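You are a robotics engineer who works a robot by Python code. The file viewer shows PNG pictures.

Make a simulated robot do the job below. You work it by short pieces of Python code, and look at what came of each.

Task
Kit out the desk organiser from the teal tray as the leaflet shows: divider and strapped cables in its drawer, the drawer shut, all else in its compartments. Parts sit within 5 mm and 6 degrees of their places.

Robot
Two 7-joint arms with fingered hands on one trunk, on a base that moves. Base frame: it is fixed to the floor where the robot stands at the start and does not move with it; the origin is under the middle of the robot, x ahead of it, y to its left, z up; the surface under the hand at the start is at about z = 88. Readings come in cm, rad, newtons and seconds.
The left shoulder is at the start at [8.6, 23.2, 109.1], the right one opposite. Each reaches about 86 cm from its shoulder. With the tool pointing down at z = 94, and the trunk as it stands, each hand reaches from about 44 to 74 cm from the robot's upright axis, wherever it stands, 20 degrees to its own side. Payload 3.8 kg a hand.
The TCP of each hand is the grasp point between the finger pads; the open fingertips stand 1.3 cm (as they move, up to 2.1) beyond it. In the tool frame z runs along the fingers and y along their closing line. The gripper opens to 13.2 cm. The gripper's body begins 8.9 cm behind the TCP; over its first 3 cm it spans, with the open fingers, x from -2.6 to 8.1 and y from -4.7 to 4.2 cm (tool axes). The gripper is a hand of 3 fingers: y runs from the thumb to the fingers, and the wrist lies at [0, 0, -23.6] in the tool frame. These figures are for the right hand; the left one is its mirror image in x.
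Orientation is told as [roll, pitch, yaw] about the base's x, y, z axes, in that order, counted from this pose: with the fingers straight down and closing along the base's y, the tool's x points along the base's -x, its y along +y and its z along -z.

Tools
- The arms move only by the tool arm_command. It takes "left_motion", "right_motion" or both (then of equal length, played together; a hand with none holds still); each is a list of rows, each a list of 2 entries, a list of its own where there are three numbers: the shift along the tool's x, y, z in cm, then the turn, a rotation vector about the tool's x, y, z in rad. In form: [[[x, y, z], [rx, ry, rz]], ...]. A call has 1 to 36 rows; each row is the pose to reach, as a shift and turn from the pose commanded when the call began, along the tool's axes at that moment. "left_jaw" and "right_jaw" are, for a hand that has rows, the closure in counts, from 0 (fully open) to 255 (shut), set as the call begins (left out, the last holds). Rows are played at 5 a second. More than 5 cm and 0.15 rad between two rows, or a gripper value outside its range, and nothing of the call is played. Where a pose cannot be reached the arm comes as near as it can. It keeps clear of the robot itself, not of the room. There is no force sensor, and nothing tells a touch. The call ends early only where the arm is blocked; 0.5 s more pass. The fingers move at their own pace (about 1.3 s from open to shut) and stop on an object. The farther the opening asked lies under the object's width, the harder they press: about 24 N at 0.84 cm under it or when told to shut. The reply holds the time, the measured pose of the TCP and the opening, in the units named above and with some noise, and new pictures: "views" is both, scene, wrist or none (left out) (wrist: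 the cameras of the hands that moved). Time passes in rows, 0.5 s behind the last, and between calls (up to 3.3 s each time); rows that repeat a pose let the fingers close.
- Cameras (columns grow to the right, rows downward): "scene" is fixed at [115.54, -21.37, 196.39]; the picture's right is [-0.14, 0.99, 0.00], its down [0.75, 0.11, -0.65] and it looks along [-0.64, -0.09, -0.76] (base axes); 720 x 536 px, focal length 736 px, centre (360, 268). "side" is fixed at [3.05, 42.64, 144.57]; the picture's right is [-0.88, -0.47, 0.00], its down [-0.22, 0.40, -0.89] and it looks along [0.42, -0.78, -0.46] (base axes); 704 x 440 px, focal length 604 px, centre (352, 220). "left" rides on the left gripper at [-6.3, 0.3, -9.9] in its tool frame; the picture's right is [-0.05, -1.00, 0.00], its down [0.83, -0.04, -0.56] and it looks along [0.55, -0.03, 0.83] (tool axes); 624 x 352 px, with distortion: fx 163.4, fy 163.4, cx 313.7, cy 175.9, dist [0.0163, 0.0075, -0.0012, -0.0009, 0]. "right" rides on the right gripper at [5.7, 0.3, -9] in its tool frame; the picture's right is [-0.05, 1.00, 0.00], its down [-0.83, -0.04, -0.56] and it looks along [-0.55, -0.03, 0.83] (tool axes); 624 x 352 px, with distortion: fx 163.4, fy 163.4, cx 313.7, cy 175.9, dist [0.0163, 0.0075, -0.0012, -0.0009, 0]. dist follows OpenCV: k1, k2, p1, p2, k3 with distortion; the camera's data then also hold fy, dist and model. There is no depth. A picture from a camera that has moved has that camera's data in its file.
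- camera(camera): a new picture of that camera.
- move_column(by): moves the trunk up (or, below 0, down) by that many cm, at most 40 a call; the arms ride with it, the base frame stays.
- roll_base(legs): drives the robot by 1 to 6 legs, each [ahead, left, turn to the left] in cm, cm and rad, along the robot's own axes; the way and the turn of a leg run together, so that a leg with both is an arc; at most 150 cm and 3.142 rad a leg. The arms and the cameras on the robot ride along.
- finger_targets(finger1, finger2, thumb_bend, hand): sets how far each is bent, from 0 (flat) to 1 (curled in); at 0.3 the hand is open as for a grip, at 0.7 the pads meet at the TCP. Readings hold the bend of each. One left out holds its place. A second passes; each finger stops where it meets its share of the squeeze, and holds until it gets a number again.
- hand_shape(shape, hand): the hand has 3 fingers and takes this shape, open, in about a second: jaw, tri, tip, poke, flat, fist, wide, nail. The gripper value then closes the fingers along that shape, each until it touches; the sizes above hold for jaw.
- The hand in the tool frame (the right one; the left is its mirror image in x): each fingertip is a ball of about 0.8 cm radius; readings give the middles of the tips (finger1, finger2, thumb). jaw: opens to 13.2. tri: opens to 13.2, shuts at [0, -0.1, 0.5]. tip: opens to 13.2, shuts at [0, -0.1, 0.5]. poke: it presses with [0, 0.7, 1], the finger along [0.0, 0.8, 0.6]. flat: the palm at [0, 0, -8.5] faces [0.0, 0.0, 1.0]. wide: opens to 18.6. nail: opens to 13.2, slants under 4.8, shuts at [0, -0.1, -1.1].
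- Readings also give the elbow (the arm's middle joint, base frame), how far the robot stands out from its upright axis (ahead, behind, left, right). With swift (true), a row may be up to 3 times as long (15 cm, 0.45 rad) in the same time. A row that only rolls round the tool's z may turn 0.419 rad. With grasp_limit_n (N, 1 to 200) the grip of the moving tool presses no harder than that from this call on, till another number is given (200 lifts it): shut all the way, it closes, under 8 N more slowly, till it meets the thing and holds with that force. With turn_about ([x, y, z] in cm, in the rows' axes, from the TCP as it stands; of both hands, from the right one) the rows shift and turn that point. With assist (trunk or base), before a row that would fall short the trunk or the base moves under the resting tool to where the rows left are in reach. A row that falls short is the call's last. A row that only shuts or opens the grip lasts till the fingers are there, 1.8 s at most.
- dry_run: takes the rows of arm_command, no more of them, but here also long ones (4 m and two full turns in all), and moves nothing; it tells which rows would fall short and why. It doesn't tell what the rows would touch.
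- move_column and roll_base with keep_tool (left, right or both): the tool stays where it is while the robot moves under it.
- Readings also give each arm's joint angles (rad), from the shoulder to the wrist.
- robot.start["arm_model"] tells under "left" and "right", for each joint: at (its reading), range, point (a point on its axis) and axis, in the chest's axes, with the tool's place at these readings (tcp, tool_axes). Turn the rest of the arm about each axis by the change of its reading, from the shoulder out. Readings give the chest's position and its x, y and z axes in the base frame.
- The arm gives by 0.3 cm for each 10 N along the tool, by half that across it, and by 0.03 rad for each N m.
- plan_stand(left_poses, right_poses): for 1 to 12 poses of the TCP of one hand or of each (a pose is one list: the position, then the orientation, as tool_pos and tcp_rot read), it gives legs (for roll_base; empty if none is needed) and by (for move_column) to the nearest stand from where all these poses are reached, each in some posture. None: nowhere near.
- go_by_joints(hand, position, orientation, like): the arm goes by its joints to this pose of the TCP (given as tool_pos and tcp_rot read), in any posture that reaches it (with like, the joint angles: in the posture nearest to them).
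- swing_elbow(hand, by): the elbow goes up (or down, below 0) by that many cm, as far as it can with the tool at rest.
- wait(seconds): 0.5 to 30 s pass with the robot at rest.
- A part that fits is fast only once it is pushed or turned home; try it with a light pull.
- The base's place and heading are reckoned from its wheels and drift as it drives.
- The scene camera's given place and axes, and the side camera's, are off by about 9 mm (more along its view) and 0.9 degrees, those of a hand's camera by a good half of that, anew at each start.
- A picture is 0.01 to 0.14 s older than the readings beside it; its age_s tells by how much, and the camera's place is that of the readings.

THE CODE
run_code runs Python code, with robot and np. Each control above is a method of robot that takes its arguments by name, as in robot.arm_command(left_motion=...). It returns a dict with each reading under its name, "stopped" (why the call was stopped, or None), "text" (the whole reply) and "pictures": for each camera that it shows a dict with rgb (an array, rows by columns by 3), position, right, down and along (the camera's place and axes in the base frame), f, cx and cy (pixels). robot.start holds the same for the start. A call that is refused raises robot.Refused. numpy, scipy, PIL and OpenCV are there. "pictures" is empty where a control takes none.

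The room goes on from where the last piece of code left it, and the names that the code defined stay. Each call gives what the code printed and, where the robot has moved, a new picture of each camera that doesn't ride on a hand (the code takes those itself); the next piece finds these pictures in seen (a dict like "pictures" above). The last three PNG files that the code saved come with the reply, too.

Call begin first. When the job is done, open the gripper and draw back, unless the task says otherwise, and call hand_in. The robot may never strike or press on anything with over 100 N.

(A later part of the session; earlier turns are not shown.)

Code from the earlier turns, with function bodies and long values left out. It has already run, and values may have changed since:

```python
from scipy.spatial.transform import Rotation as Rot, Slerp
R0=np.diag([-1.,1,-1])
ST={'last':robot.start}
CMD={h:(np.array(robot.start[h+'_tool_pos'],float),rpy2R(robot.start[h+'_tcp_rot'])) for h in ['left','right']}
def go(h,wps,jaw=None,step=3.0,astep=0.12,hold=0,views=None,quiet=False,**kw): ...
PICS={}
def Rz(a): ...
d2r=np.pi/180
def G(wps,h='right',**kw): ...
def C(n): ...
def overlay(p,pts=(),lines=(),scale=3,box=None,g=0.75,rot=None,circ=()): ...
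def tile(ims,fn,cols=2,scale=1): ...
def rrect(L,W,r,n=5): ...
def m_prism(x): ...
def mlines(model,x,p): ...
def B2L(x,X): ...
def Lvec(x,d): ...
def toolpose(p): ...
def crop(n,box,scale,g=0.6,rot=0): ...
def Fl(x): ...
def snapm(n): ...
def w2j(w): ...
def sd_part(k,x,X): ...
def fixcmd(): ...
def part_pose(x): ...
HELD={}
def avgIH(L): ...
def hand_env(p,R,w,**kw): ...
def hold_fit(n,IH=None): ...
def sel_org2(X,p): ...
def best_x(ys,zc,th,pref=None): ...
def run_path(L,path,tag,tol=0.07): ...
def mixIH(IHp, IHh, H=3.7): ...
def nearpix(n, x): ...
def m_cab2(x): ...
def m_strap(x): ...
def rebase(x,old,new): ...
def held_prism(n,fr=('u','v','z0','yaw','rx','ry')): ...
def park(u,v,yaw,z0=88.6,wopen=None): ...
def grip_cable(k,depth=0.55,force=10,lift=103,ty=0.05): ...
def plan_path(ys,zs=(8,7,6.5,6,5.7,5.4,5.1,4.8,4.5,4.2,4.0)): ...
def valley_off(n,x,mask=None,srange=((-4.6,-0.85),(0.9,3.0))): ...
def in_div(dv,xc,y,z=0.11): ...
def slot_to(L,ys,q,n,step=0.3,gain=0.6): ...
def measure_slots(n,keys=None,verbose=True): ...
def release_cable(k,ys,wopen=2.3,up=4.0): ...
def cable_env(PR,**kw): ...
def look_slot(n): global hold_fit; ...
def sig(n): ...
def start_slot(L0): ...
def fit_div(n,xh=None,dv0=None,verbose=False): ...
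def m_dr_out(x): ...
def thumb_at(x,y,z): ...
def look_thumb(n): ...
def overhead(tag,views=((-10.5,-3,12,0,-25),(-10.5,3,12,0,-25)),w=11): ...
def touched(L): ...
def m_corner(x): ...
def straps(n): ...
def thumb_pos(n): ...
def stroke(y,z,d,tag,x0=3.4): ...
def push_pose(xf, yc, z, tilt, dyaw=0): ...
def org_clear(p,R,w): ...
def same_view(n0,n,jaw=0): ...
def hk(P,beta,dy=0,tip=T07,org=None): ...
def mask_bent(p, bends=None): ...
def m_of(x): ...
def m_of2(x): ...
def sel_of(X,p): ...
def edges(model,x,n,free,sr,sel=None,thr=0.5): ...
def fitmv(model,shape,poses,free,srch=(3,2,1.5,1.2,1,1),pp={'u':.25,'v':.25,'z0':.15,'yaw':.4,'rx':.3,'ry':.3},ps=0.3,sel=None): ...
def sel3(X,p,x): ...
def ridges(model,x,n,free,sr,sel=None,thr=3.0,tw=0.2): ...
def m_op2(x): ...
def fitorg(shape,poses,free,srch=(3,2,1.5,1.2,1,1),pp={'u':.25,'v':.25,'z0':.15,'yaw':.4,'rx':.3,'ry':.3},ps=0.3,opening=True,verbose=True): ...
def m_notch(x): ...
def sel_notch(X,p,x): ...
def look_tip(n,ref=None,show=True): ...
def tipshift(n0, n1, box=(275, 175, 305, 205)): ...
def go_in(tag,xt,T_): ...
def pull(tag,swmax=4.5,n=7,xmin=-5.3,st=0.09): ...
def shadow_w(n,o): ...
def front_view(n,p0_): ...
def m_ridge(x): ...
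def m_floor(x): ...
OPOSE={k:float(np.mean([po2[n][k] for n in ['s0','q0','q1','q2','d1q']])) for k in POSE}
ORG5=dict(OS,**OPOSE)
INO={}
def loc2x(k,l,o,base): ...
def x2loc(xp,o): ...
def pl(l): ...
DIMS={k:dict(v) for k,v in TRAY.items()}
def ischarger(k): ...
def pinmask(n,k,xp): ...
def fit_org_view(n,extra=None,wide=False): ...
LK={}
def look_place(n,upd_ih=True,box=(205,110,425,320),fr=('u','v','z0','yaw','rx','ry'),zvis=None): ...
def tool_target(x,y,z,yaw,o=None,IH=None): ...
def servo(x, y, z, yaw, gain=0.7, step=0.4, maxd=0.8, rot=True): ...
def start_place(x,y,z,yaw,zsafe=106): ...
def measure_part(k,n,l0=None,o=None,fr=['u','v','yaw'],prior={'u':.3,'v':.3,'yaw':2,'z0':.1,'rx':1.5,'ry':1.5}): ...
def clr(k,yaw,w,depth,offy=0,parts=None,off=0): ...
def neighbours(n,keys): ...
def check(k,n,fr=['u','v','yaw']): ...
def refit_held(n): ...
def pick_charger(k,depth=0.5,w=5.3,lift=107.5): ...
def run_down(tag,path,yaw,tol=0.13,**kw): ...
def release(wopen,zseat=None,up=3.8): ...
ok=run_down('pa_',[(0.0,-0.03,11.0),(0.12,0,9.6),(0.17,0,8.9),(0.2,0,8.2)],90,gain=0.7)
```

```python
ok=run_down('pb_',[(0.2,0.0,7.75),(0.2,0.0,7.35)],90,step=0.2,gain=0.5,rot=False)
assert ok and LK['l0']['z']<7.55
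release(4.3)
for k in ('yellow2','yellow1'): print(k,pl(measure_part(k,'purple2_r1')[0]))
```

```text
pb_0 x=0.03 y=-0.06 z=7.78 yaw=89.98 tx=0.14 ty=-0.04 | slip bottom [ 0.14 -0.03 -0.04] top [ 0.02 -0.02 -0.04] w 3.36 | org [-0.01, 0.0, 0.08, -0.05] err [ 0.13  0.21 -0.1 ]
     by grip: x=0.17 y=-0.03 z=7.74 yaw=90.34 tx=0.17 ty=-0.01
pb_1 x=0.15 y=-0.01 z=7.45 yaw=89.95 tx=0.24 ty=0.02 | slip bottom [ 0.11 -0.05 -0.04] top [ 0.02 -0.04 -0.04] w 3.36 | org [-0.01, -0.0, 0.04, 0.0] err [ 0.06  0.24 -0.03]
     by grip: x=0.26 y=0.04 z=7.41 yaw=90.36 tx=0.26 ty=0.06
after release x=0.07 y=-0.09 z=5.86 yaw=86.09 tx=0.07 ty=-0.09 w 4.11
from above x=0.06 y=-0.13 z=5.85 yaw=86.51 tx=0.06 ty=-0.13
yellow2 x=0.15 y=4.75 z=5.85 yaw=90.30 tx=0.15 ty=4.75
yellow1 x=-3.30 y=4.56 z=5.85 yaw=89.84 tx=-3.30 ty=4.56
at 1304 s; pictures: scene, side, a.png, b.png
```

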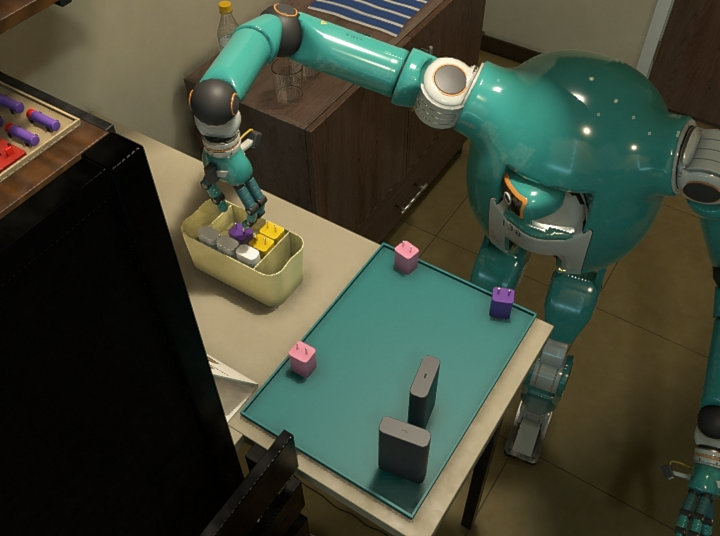

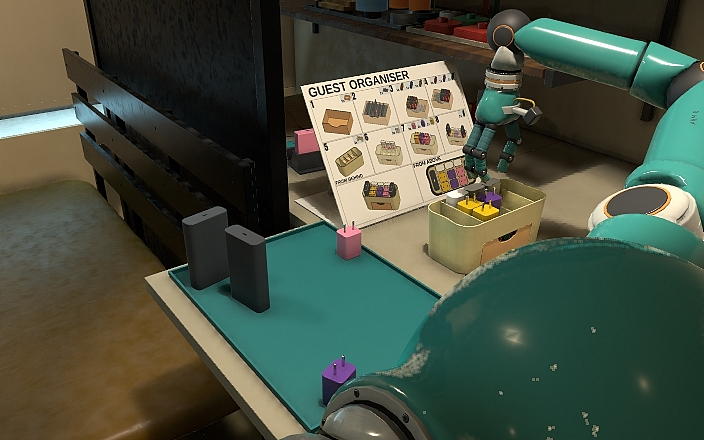

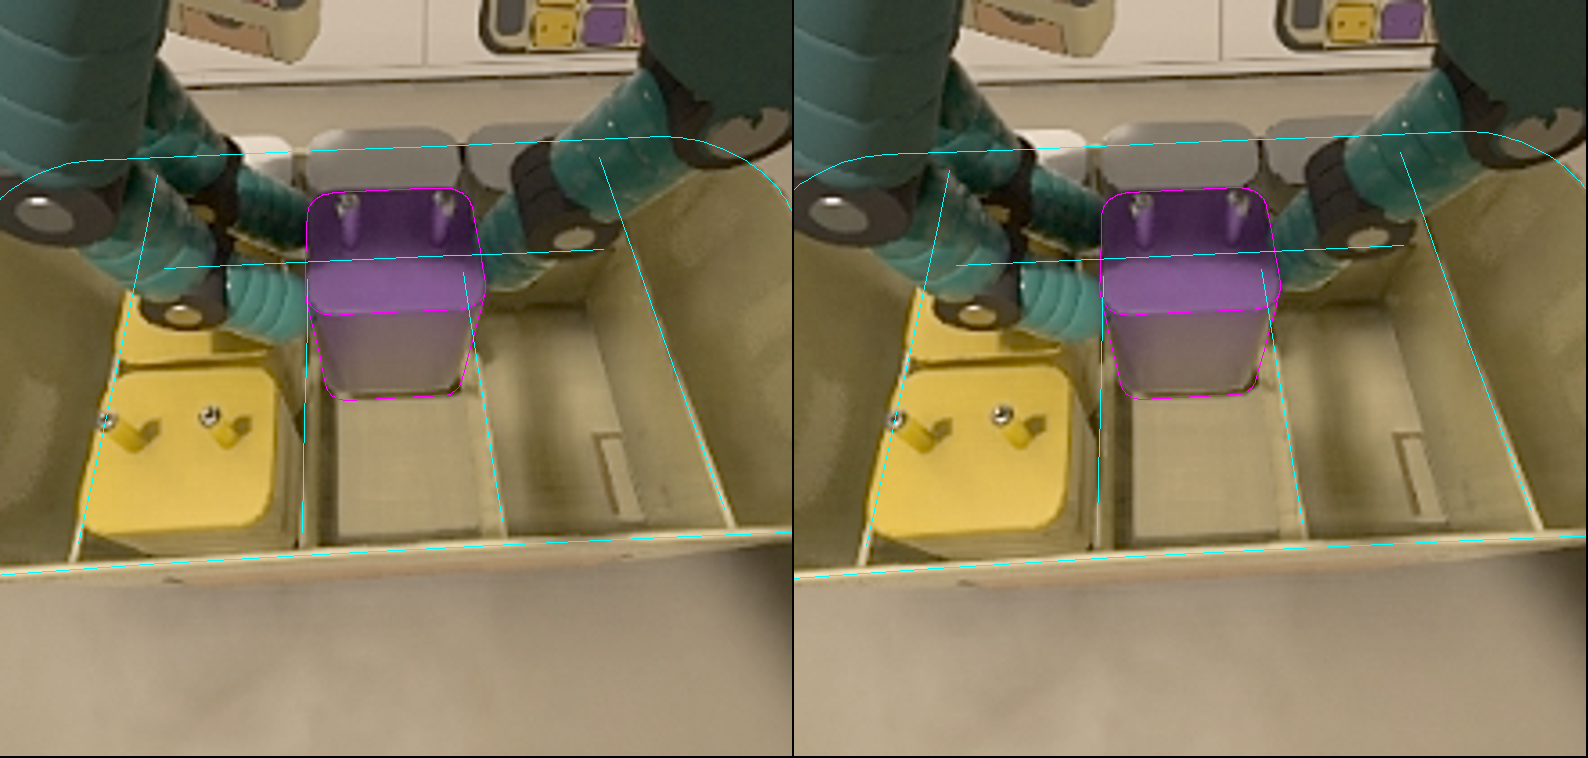

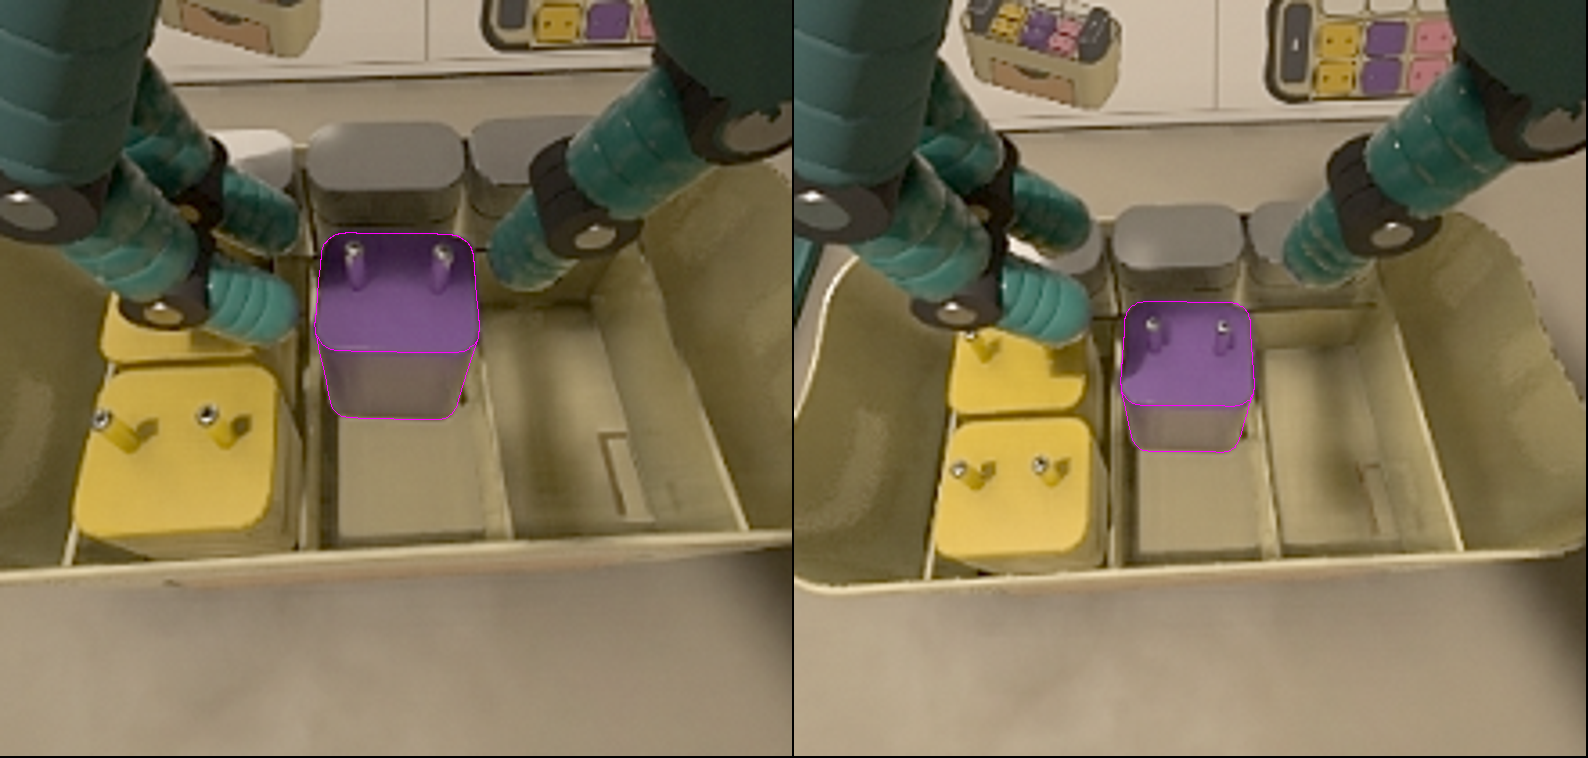

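```python
INO['yellow2'].update(x=0.16,y=4.73,yaw=90.4); INO['yellow1'].update(y=4.52)
def tcp_local(n,o):
    P0,R=toolpose(n); Po,Ro=part_pose(o); return Ro.T@(P0-Po),Rot.from_matrix(Ro.T@R@R0.T).as_euler('ZYX')/d2r
def look_part(k,n,fr=['u','v','yaw'],setl=True):
    snapm(n); l,xh,o=measure_part(k,n,fr=fr); t,e=tcp_local(n,o)
    print(n,pl(l),'| tcp',t.round(2),e.round(1),'| org',[round(o[a]-OPOSE[a],2) for a in('u','v','z0','yaw')],'tips z',[f[2] for f in ST['last']['right_fingertips']])
    if setl: INO[k].update(x=l['x'],y=l['y'],yaw=l['yaw'])
    return l,o,t,e,overlay(C(n),lines=mlines(m_prism,xh,C(n))[:1],scale=5,box=(235,125,395,275),g=0.65)
def org_tool(P,yaw,o=None):
    Po,Ro=part_pose(o or ORG5); return Po+Ro@np.array(P,float),Ro@Rz(yaw*d2r)@R0
def shift_tool(d,dyaw=0,about=None,step=0.15,astep=0.015):
    # d and about in the organiser's axes; about is measured from the TCP
    pc,Rc=CMD['right']; Rm=Rz(dyaw*d2r); a=Lvec(ORG5,about if about is not None else [0,0,0])
    assert np.linalg.norm(d)<4 and abs(dyaw)<10
    go('right',[(pc+a-Rm@a+Lvec(ORG5,d),Rm@Rc)],step=step,astep=astep,quiet=True)
def top_ready(k,turn=-180,w=0.75):
    l=INO[k]; fixcmd(); pc,Rc=CMD['right']; ty=l['yaw']+turn
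    tp=org_tool([l['x'],l['y'],16.0],ty)
    G([(np.r_[pc[:2],max(pc[2],tp[0][2])],Rc),tp],step=2.0,jaw=w2j(w),quiet=True); fixcmd()
    G([org_tool([l['x'],l['y'],14.3],ty)],step=0.8,quiet=True)
    l,o,t,e,i1=look_part(k,k+'_t0')
    shift_tool([0.8*(l['x']-t[0]),0.8*(l['y']-t[1]),13.8-t[2]],(l['yaw']+turn-e[0]+180)%360-180,step=0.3)
    l,o,t,e,i2=look_part(k,k+'_t1')
    shift_tool([0.6*(l['x']-t[0]),0.6*(l['y']-t[1]),12.4-t[2]],0,step=0.35)
    l,o,t,e,i3=look_part(k,k+'_t2'); print(ST['last']['right_fingertips'])
    tile([i1,i3],'a.png'); return l,o,t,e
l,o,t,e=top_ready('purple2')
```

```text
purple2_t0 x=0.02 y=-0.19 z=5.85 yaw=85.47 tx=0.02 ty=-0.19 | tcp [-0.14  0.1  14.23] [-93.3  -0.   -0.2] | org [0.04, -0.1, 0.07, 0.06] tips z [0.5, 0.46, 0.33]
purple2_t1 x=-0.01 y=-0.18 z=5.85 yaw=85.03 tx=-0.01 ty=-0.18 | tcp [-0.02 -0.08 13.76] [-94.3  -0.1  -0.3] | org [0.04, -0.05, 0.0, -0.03] tips z [0.5, 0.46, 0.33]
purple2_t2 x=-0.01 y=-0.19 z=5.85 yaw=85.35 tx=-0.01 ty=-0.19 | tcp [-0.03 -0.23 12.43] [-94.3  -0.   -0.2] | org [-0.03, -0.08, 0.08, 0.05] tips z [0.5, 0.46, 0.33]
[[1.22, 1.19, 0.5], [-1.16, 1.27, 0.46], [0.01, -1.3, 0.33]]
at 1313 s; pictures: scene, side, a.png
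```

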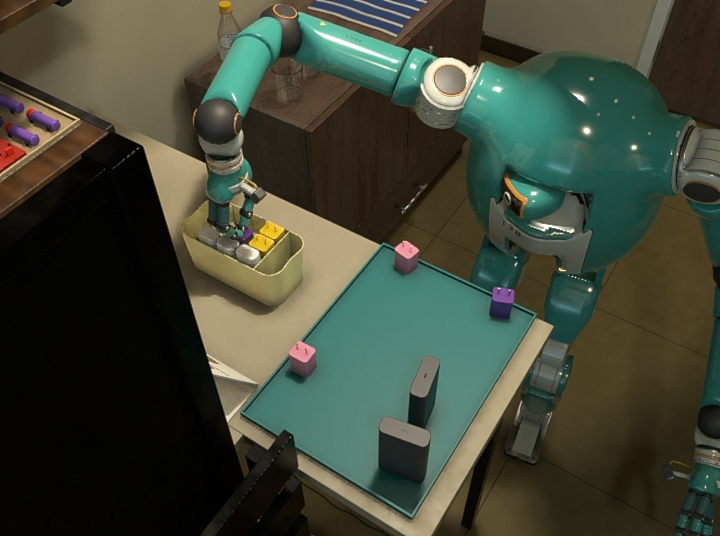

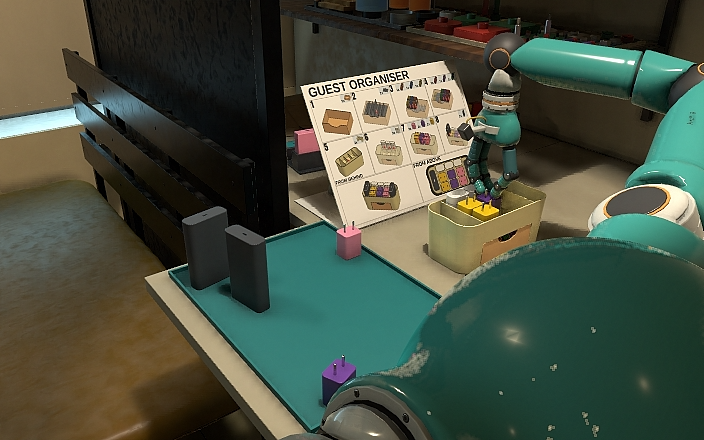

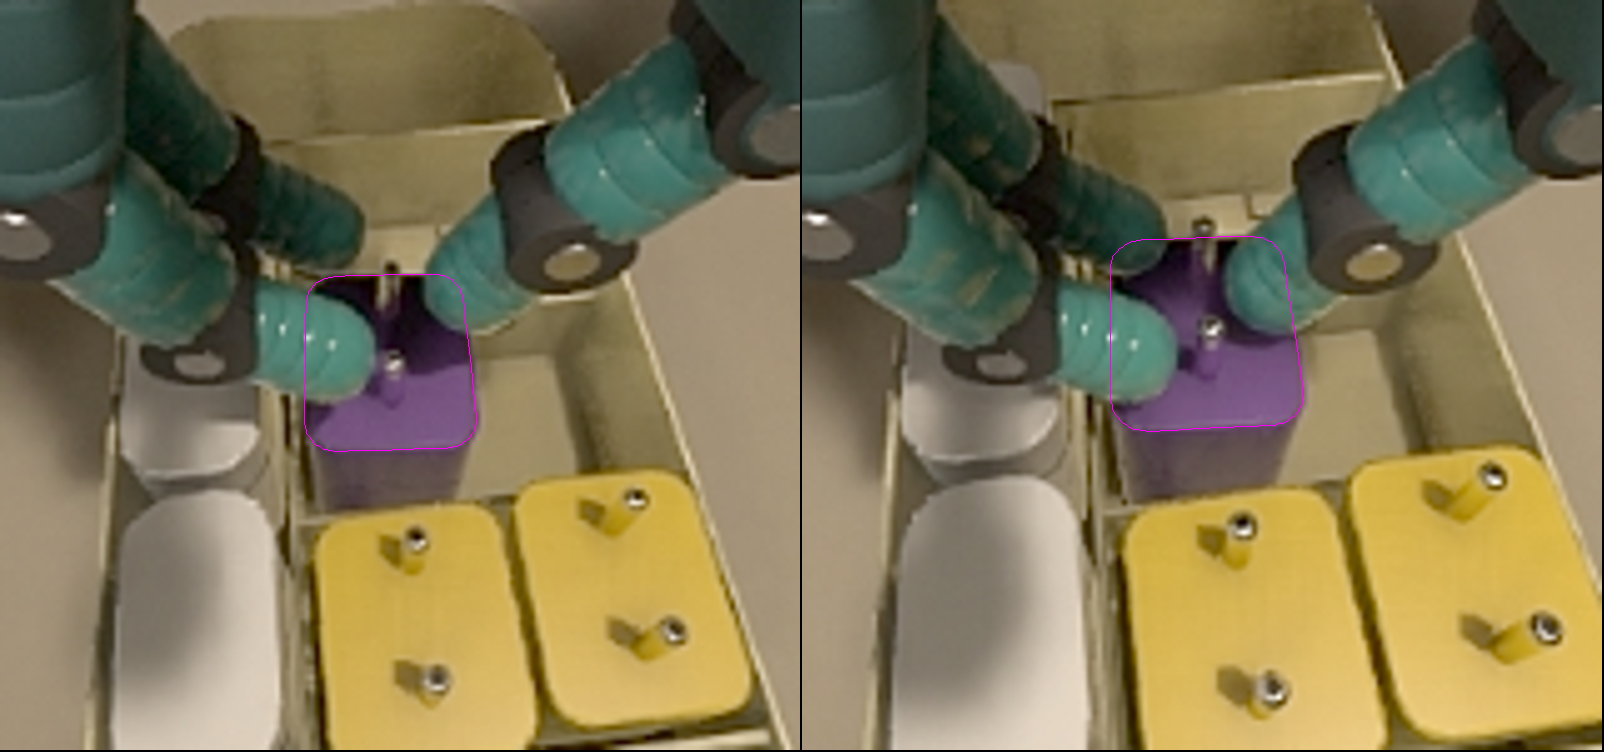

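```python
def top_move(k,tx,ty,tyaw,t,zp=11.62,n=3,tol=(0.06,0.8)):
    shift_tool([0,0,zp-t[2]],step=0.15); l,o,t,e,im=look_part(k,k+'_t3'); ims=[im]
    for i in range(n):
        d=np.array([tx-l['x'],ty-l['y'],0]); dy=(tyaw-l['yaw']+90)%180-90
        if np.abs(d).max()<tol[0] and abs(dy)<tol[1]: break
        assert np.abs(d).max()<0.6
        shift_tool(d*(1 if i==0 else 0.8),dy*(1 if i==0 else 0.8),about=[l['x']-t[0],l['y']-t[1],0],step=0.06); l,o,t,e,im=look_part(k,f'{k}_t4{i}')
    ims.append(im)
    shift_tool([0,0,0.8],step=0.12); l,o,t,e,im=look_part(k,k+'_t5'); ims.append(im)
    tile(ims,'a.png'); return l,o,t,e
l,o,t,e=top_move('purple2',0.23,0.0,90,t)
```

```text
purple2_t3 x=0.02 y=-0.15 z=5.85 yaw=85.30 tx=0.02 ty=-0.15 | tcp [-0.07 -0.18 12.19] [-94.3  -0.1   0.1] | org [0.01, -0.12, 0.1, -0.01] tips z [0.5, 0.46, 0.33]
purple2_t40 x=0.02 y=-0.13 z=5.85 yaw=85.04 tx=0.02 ty=-0.13 | tcp [ 0.08 -0.08 12.24] [-90.1  -0.1  -0.1] | org [0.05, -0.01, 0.02, 0.02] tips z [0.62, 0.57, 0.46]
purple2_t41 x=0.08 y=-0.14 z=5.85 yaw=85.26 tx=0.08 ty=-0.14 | tcp [ 0.33  0.01 12.2 ] [-85.9  -0.1   0.1] | org [0.02, -0.08, 0.05, 0.07] tips z [0.46, 0.41, 0.34]
purple2_t42 x=0.10 y=-0.08 z=5.85 yaw=85.25 tx=0.10 ty=-0.08 | tcp [ 0.42  0.19 12.18] [-82.2   0.2   0. ] | org [0.04, -0.0, 0.08, 0.01] tips z [0.46, 0.54, 0.5]
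purple2_t5 x=0.12 y=-0.10 z=5.85 yaw=85.71 tx=0.12 ty=-0.10 | tcp [ 0.38  0.09 12.44] [-82.1   0.3  -0.1] | org [0.12, -0.04, 0.04, -0.05] tips z [0.59, 0.54, 0.45]
at 1324 s; pictures: scene, side, a.png
```

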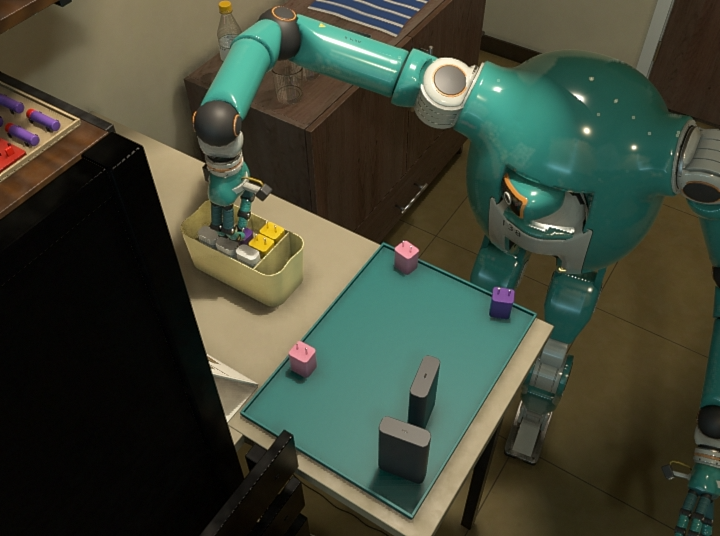

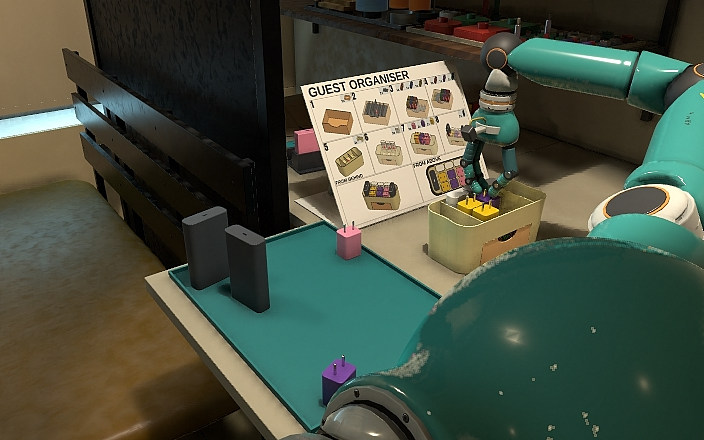

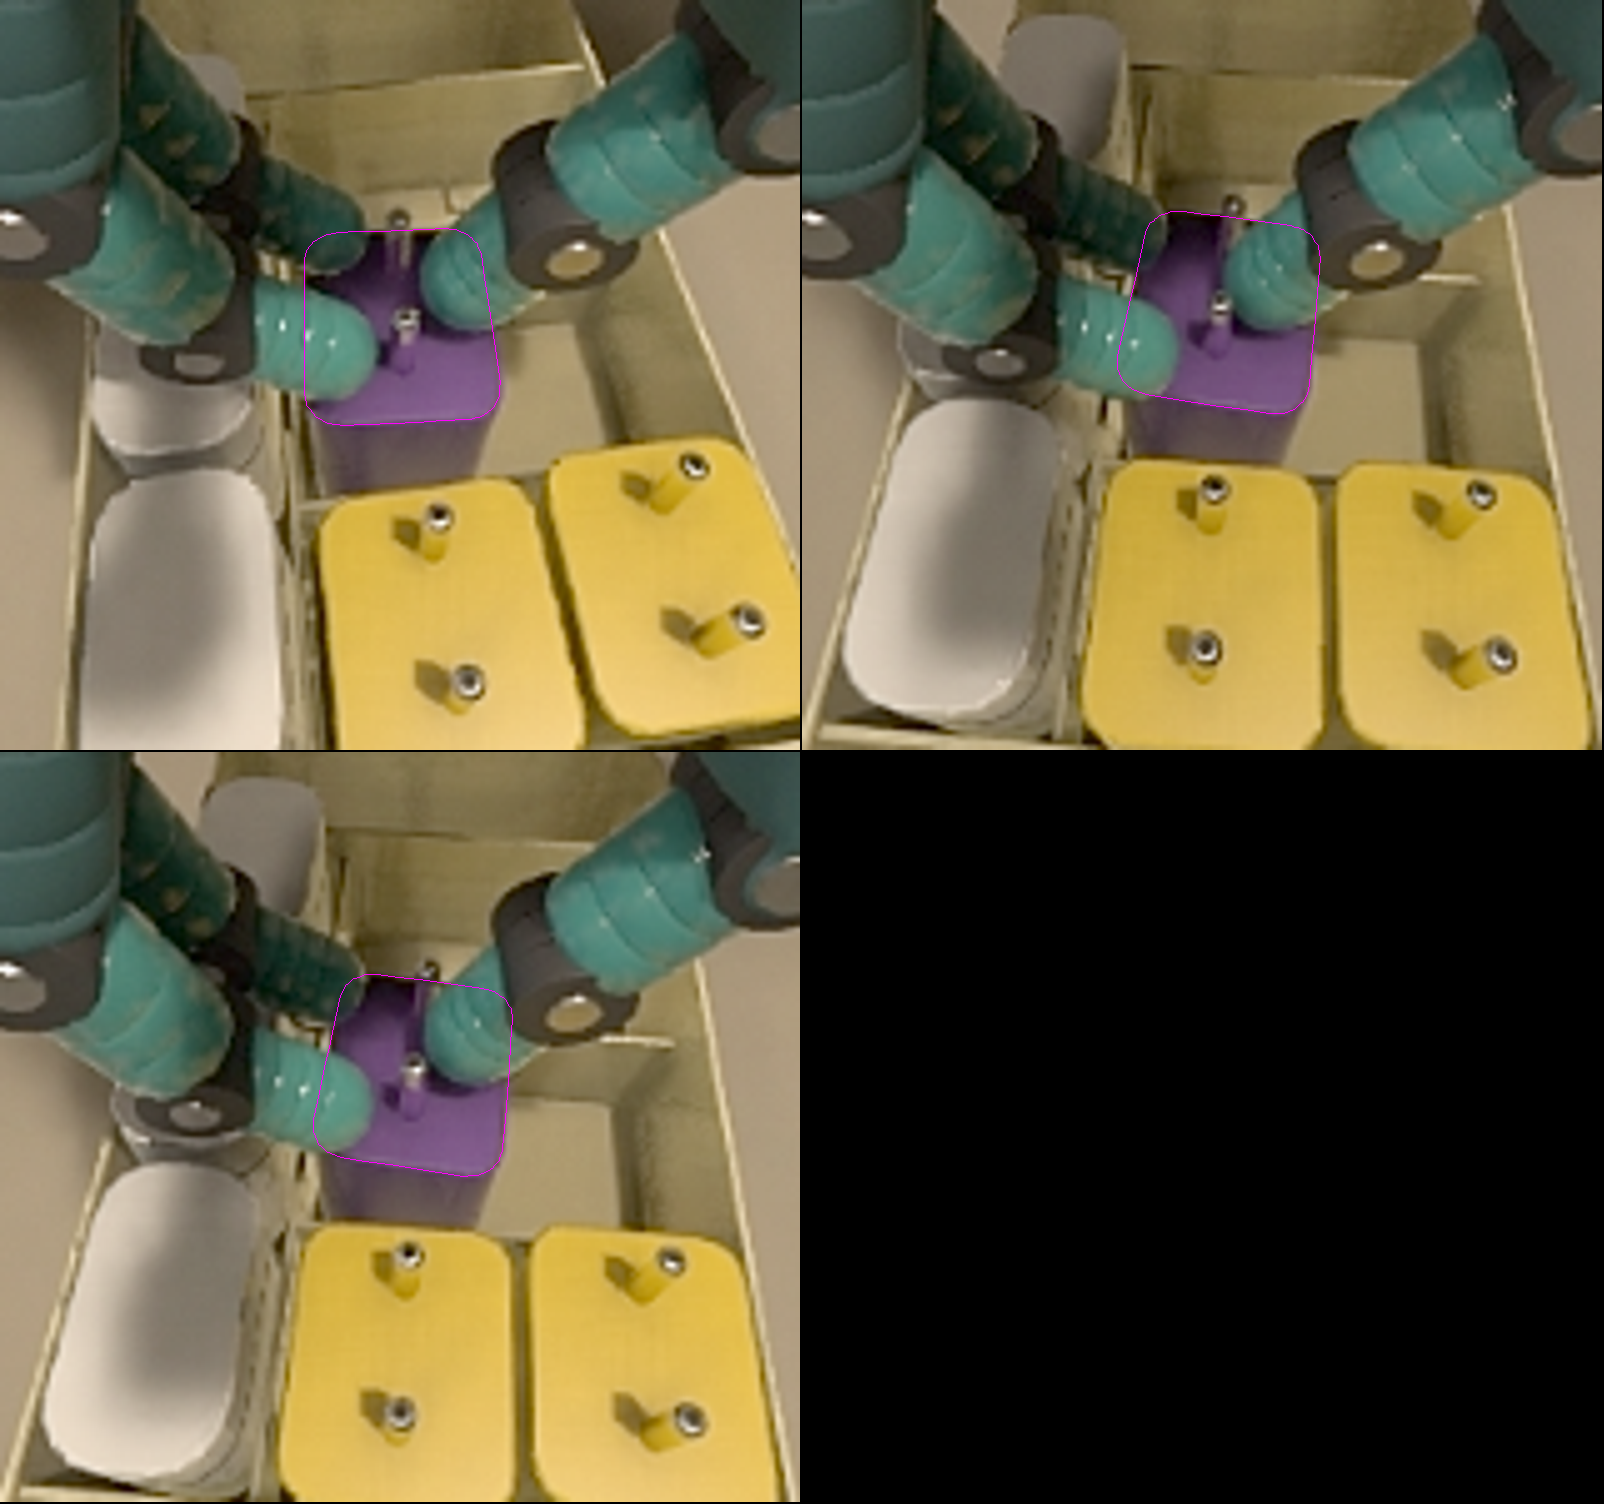

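```python
shift_tool([0,0,1.0],step=0.3); shift_tool([0,0,3.0],step=1.0); fixcmd()
WP=11.0; YF=WP/2+0.8
G([org_tool([1,0,16.5],0),org_tool([-3.2+YF,-0.05,16],90)],jaw=w2j(WP),step=2.0,quiet=True); fixcmd()
G([org_tool([-3.2+YF,-0.05,13],90)],step=1.0,quiet=True)
def tips_local(n,o):
    P0,R=toolpose(n); Po,Ro=part_pose(o); return (np.array(PICS[n]['st']['right_fingertips'])@R.T+P0-Po)@Ro
l,o,t,e,i1=look_part('purple2','pp0'); T3=tips_local('pp0',o); print(T3.round(2))
shift_tool([0.8*(-3.2-T3[:2,0].mean()),0.8*(-0.05-T3[:2,1].mean()),9.7-T3[:2,2].mean()],90-e[0],step=0.5)
l,o,t,e,i2=look_part('purple2','pp1'); T3=tips_local('pp1',o); print(T3.round(2))
overlay(C('pp1'),lines=mlines(m_prism,loc2x('purple2',l,o,DIMS['purple2']),C('pp1'))[:1],scale=5,box=(170,110,400,310),g=0.6).save('a.png')
```

```text
pp0 x=0.14 y=0.15 z=5.85 yaw=85.64 tx=0.14 ty=0.15 | tcp [ 3.08  0.23 12.86] [90.1  0.1  0.4] | org [-0.15, -0.1, 0.15, -0.13] tips z [0.49, 0.52, 0.38]
[[-3.17 -1.   12.41]
 [-3.24  1.5  12.38]
 [ 9.52  0.22 12.44]]
pp1 x=0.12 y=0.10 z=5.85 yaw=85.73 tx=0.12 ty=0.10 | tcp [ 3.05  0.12 10.26] [90.1  0.   0.3] | org [-0.04, -0.1, 0.08, -0.13] tips z [0.49, 0.52, 0.38]
[[-3.2  -1.11  9.8 ]
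 [-3.26  1.39  9.77]
 [ 9.49  0.12  9.85]]
at 1336 s; pictures: scene, side, a.png
```

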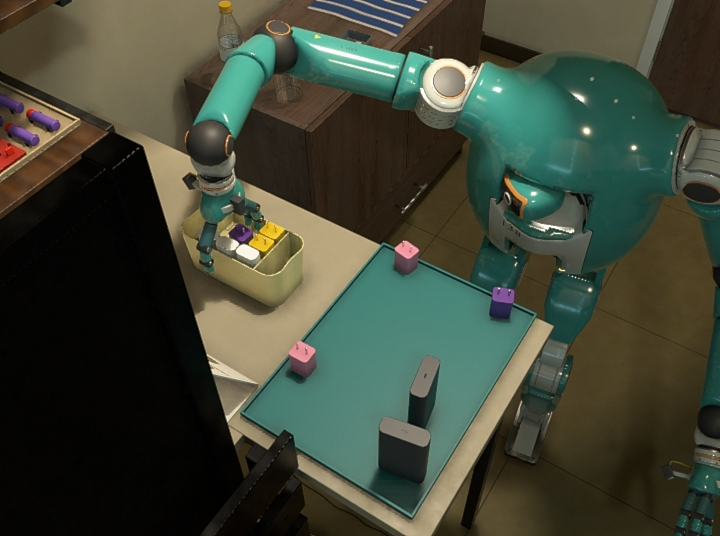

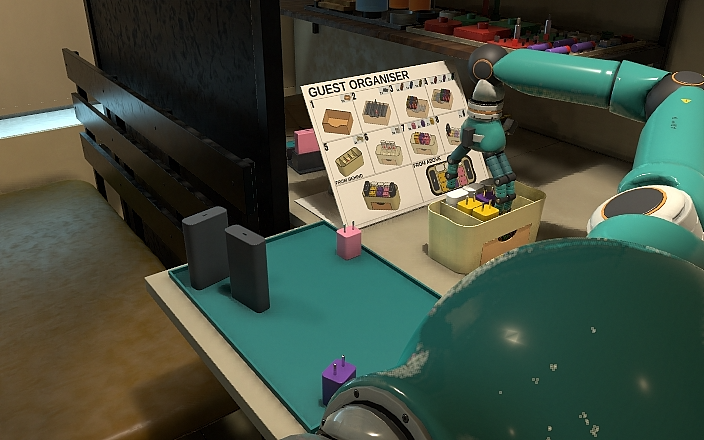

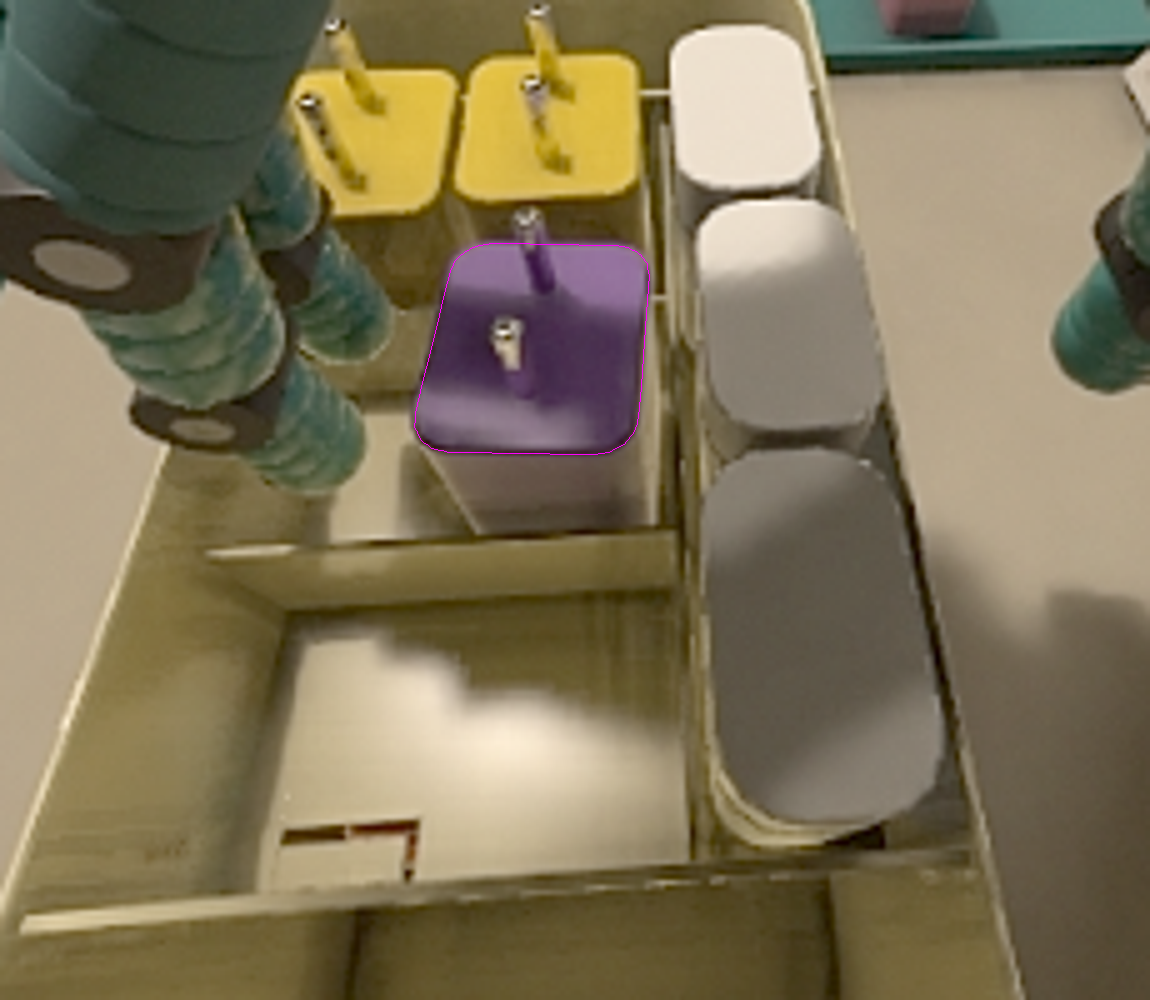

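```python
def vis_sel(k,o,n):
    cw=C(n)['position']; cam=B2L(o,cw)
    def selp(X,p_,x_=None):
        L=B2L(o,X); ok=np.ones(len(L),bool)
        for s_ in (1,-1):
            for ax_,c_,zt in [(1,s_*6.72,9.9),(0,s_*5.42,10.15),(1,s_*11.2,10.15)]:
                t=(c_-cam[ax_])/(L[:,ax_]-cam[ax_]+1e-9); ok&=~((t>0)&(t<1)&(cam[2]+t*(L[:,2]-cam[2])<zt))
            t=(s_*2.25-cam[1])/(L[:,1]-cam[1]+1e-9); Q=cam+t[:,None]*(L-cam); ok&=~((t>0)&(t<1)&(Q[:,2]<8.8)&(Q[:,0]<2.1))
        t=(2.11-cam[0])/(L[:,0]-cam[0]+1e-9); Q=cam+t[:,None]*(L-cam); ok&=~((t>0)&(t<1)&(Q[:,2]<9.1)&(abs(Q[:,1])<6.7))
        for kk,l in INO.items():
            if kk==k: continue
            xp=loc2x(kk,l,o,DIMS[kk])
            for t in np.linspace(0.5,0.985,40): ok&=sd_part(kk,xp,cw+t*(X-cw))>0.08
        return ok
    return selp
def m_top(x):
    o_=rrect(x['L'],x['W'],x['r']); n_=len(o_)
    return np.c_[o_,np.full(n_,x['H'])],n_
def multi_part(k,views,free=('x','y','z','yaw'),OV=None,prior={'x':.3,'y':.3,'z':.3,'yaw':3,'rx':2,'ry':2,'L':.1,'W':.1},verbose=True,side=False):
    l={**dict(rx=0,ry=0,L=DIMS[k]['L'],W=DIMS[k]['W']),**INO[k]}; l0=dict(l); free=list(free)
    for sr in (3,2,1.5,1.2,1.2):
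        Js=[];rs=[];ws=[]
        for n in views:
            o=OV[n]
            def model(x_):
                xp=loc2x(k,x_,o,dict(DIMS[k],L=x_['L'],W=x_['W'])); P,h,lp=m_prism(xp); return P,side,lp
            p=PICS[n]; hm=p['mask']; p['mask']=hm|pinmask(n,k,loc2x(k,l,o,DIMS[k]))
            try: J,r,w=edges(model,l,n,free,sr,vis_sel(k,o,n))
            finally: p['mask']=hm
            Js.append(J);rs.append(r);ws.append(w)
        J=np.vstack(Js);r=np.concatenate(rs);w0=np.concatenate(ws); pr=np.array([1/prior[a]**2 for a in free]); d0=np.array([l[a]-l0[a] for a in free]); dx=np.zeros(len(free))
        for it in range(6):
            w=w0/(1+((r-J@dx)/(0.3*sr if it else 2*sr))**2); H=J.T@(J*w[:,None])+np.diag(pr); dx=np.linalg.solve(H,J.T@(w*r)-pr*d0)
        for a,d in zip(free,dx): l[a]+=float(d)
    if verbose: print(k,{a:round(l[a],2) for a in free},'n',[len(a) for a in rs],'med',round(float(np.median(abs(r-J@dx))),2),np.sqrt(np.diag(np.linalg.inv(H))).round(2))
    return l
vs=['pp0','pp1','purple2_t0','purple2_t5','purple2_r1']
OV={n:fit_org_view(n) for n in vs}
for k in INO: multi_part(k,['pp0','pp1','purple2_t5'] if k=='purple2' else vs,OV=OV,free=('x','y','z','yaw','L','W'))
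```

```text
case3 {'x': 3.68, 'y': -4.39, 'z': 6.0, 'yaw': np.float64(-89.2), 'L': 4.21, 'W': 2.48} n [83, 89, 0, 51, 36] med 0.26 [0.01 0.01 0.03 0.45 0.02 0.02]
case2 {'x': 3.54, 'y': 4.42, 'z': 6.02, 'yaw': 90.66, 'L': 4.15, 'W': 2.44} n [94, 94, 91, 93, 12] med 0.14 [0.01 0.01 0.02 0.42 0.02 0.01]
case1 {'x': np.float64(3.76), 'y': np.float64(-0.12), 'z': 6.02, 'yaw': np.float64(-92.41), 'L': 4.36, 'W': 2.52} n [95, 87, 39, 13, 76] med 0.33 [0.01 0.01 0.02 0.59 0.02 0.02]
yellow2 {'x': 0.1, 'y': 4.76, 'z': 6.02, 'yaw': 90.32, 'L': 3.81, 'W': 3.19} n [90, 92, 97, 97, 50] med 0.21 [0.01 0.01 0.02 0.4  0.01 0.01]
yellow1 {'x': np.float64(-3.37), 'y': 4.49, 'z': 6.06, 'yaw': np.float64(89.64), 'L': 3.72, 'W': 3.25} n [45, 46, 99, 92, 94] med 0.2 [0.01 0.01 0.02 0.41 0.01 0.01]
purple2 {'x': np.float64(0.15), 'y': np.float64(0.03), 'z': 6.05, 'yaw': np.float64(85.99), 'L': 3.68, 'W': 3.21} n [90, 89, 26] med 0.13 [0.01 0.01 0.02 0.59 0.02 0.02]
at 1336 s; pictures: none, as the robot has not moved
```

```python
ZF=6.03
for k,v in {'case3':(3.68,-4.4,-89.5),'case2':(3.54,4.42,90.5),'case1':(3.72,-0.08,-91.8),'yellow2':(0.1,4.75,90.3),'yellow1':(-3.37,4.49,89.6),'purple2':(0.14,0.02,85.9)}.items(): INO[k].update(x=v[0],y=v[1],yaw=v[2],z=ZF)
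shift_tool([0.7,-0.08,-0.2],step=0.25)
for i in range(7):
    l,o,t,e,im=look_part('purple2',f'pp2_{i}'); T3=tips_local(f'pp2_{i}',o); print('    tips',T3[:2].round(2).tolist())
    if l['yaw']>89.2 or l['x']>0.27: break
    shift_tool([0.12,0,0],step=0.06)
shift_tool([-0.6,0,0],step=0.15); l,o,t,e,im=look_part('purple2','pp3')
overlay(C('pp3'),lines=mlines(m_prism,loc2x('purple2',l,o,DIMS['purple2']),C('pp3'))[:1],scale=5,box=(170,110,400,310),g=0.6).save('a.png')
```

```text
pp2_0 x=0.15 y=-0.01 z=6.03 yaw=85.54 tx=0.15 ty=-0.01 | tcp [ 3.78 -0.04 10.03] [90.1  0.   0.3] | org [-0.05, -0.02, -0.02, -0.06] tips z [0.49, 0.52, 0.38]
    tips [[-2.47, -1.27, 9.57], [-2.54, 1.23, 9.54]]
pp2_1 x=0.16 y=0.02 z=6.03 yaw=85.87 tx=0.16 ty=0.02 | tcp [ 3.92 -0.06 10.04] [90.1  0.1  0.3] | org [-0.02, -0.1, 0.12, -0.08] tips z [0.49, 0.52, 0.38]
    tips [[-2.33, -1.3, 9.57], [-2.4, 1.2, 9.54]]
pp2_2 x=0.15 y=-0.00 z=6.03 yaw=85.44 tx=0.15 ty=-0.00 | tcp [ 3.99 -0.01 10.05] [90.1  0.1  0.2] | org [0.02, -0.08, 0.05, -0.03] tips z [0.49, 0.52, 0.38]
    tips [[-2.26, -1.24, 9.59], [-2.32, 1.26, 9.56]]
pp2_3 x=0.25 y=0.01 z=6.03 yaw=86.06 tx=0.25 ty=0.01 | tcp [ 4.18 -0.01 10.  ] [90.1 -0.   0.2] | org [0.05, -0.0, 0.19, -0.1] tips z [0.49, 0.52, 0.38]
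    tips [[-2.07, -1.24, 9.53], [-2.14, 1.26, 9.5]]
pp2_4 x=0.37 y=0.05 z=6.03 yaw=87.69 tx=0.37 ty=0.05 | tcp [ 4.33 -0.03 10.  ] [90.1  0.   0.3] | org [-0.08, -0.17, 0.04, -0.08] tips z [0.49, 0.52, 0.38]
    tips [[-1.92, -1.26, 9.54], [-1.99, 1.23, 9.5]]
pp3 x=0.36 y=0.02 z=6.03 yaw=87.27 tx=0.36 ty=0.02 | tcp [ 3.71 -0.01  9.99] [90.1  0.1  0.2] | org [0.05, -0.1, 0.03, -0.06] tips z [0.49, 0.52, 0.38]
at 1343 s; pictures: scene, side, a.png
```

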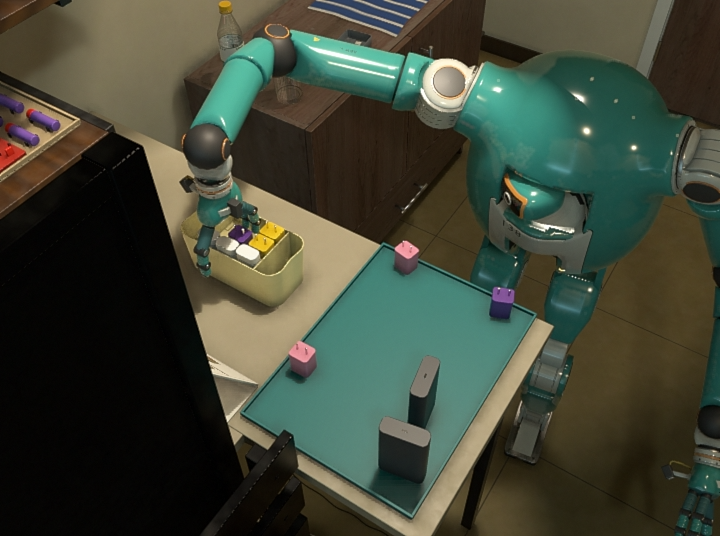

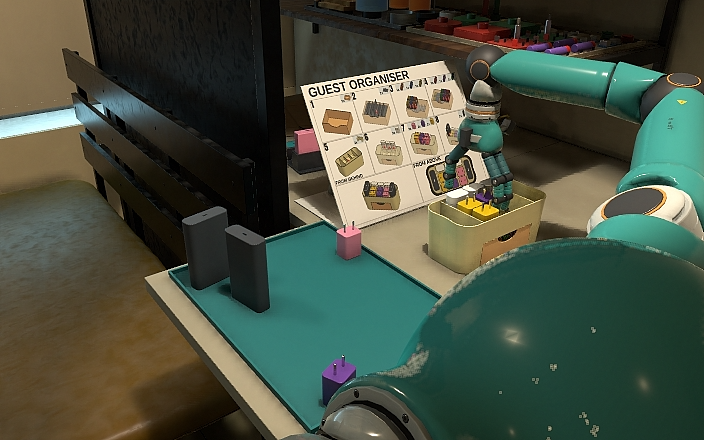

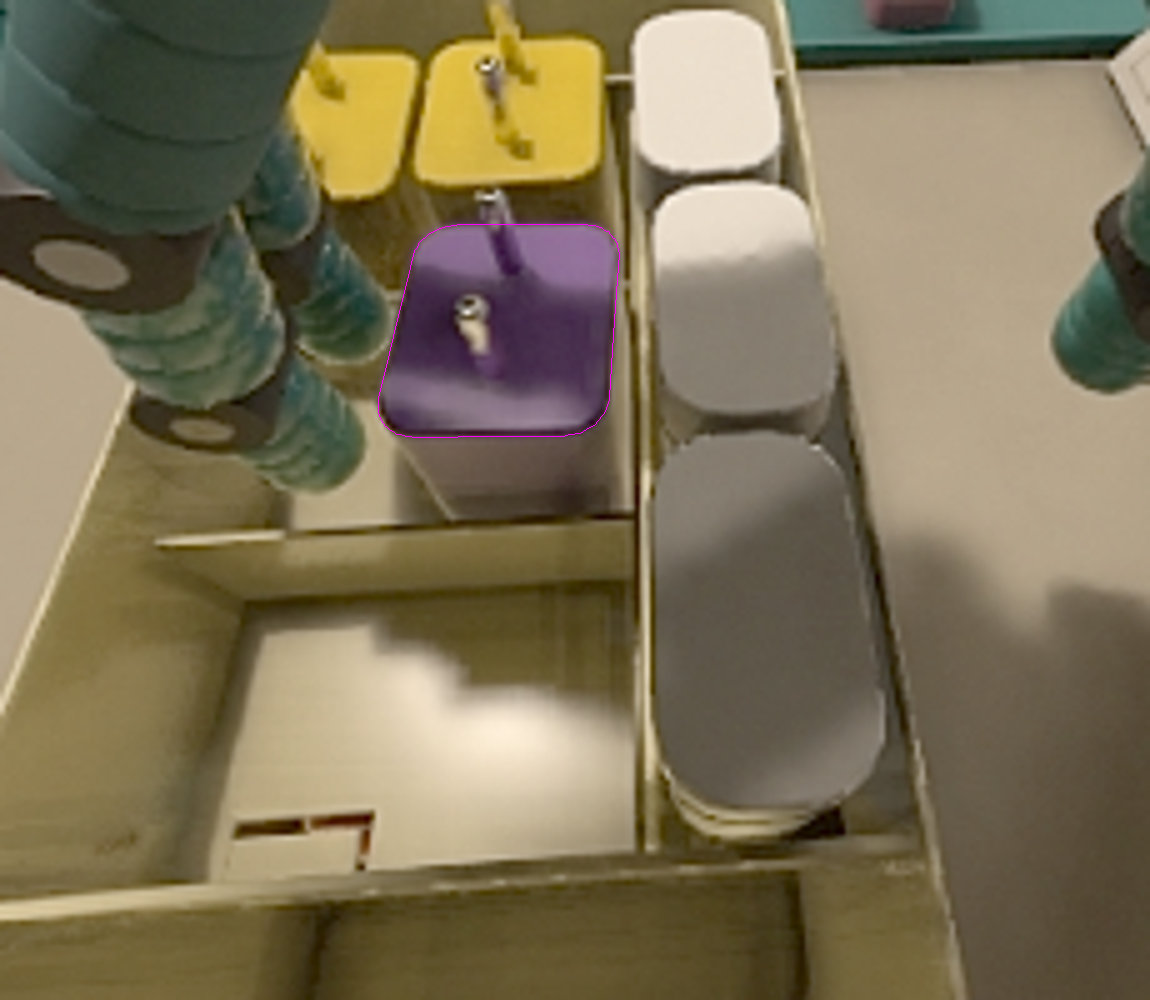

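```python
shift_tool([-0.3,0,3.5],step=0.7); shift_tool([0,0,3.5],step=1.2)
pick_charger('purple1',depth=0.4,w=5.2)
```

```text
clearance {'pink1': 13.13, 'bank1': 19.42, 'pink2': 29.96}
{'u': 33.21, 'v': 5.11, 'yaw': 109.41} n 202 med 0.16 sd [0.02 0.01 0.78]
purple1 moved by [0.09, -0.03, -0.41] tcp in part [0.08 0.17 8.23] q [2.073, 0.728, -1.295, 2.178, 1.81, -1.496, 0.04]
{'u': 33.12, 'v': 5.2, 'yaw': 108.51} n 180 med 0.32 sd [0.01 0.01 0.78]
purple1 moved by [-0.08, 0.09, -0.9] tcp in part [ 0.07 -0.07  4.75] q [2.016, 0.712, -1.36, 2.194, 1.71, -1.442, 0.068]
{'u': 33.17, 'v': 5.13, 'yaw': 108.57} n 182 med 0.24 sd [0.01 0.01 0.74]
purple1 moved by [-0.04, 0.01, -0.84] tcp in part [-0.05  0.06  5.  ] q [2.016, 0.717, -1.358, 2.199, 1.714, -1.443, 0.07]
width 3.46
{'u': 32.98, 'v': 5.32, 'z0': 102.51, 'yaw': 109.04, 'rx': -0.72, 'ry': 0.29} n 147 med 0.2 sd [0.04 0.04 0.06 0.95 0.38 0.57]
in hand [0.   0.02 4.9 ] moved [ 0.04  0.   -0.1 ] [ 0.33 -0.68 -0.54] w 3.46
bottom [0.01 0.02 4.89] top [0.05 0.08 0.04] rot [-0.9  0.2 89.7]
bottom [-0.04  0.02  5.  ] top [-0.06  0.05  0.15] rot [-0.1  0.4 89.2] [[1.15, 2.41, 0.55], [-1.21, 2.44, 0.47], [0.01, -2.64, 0.4]]
at 1361 s; pictures: scene, side, a.png
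```

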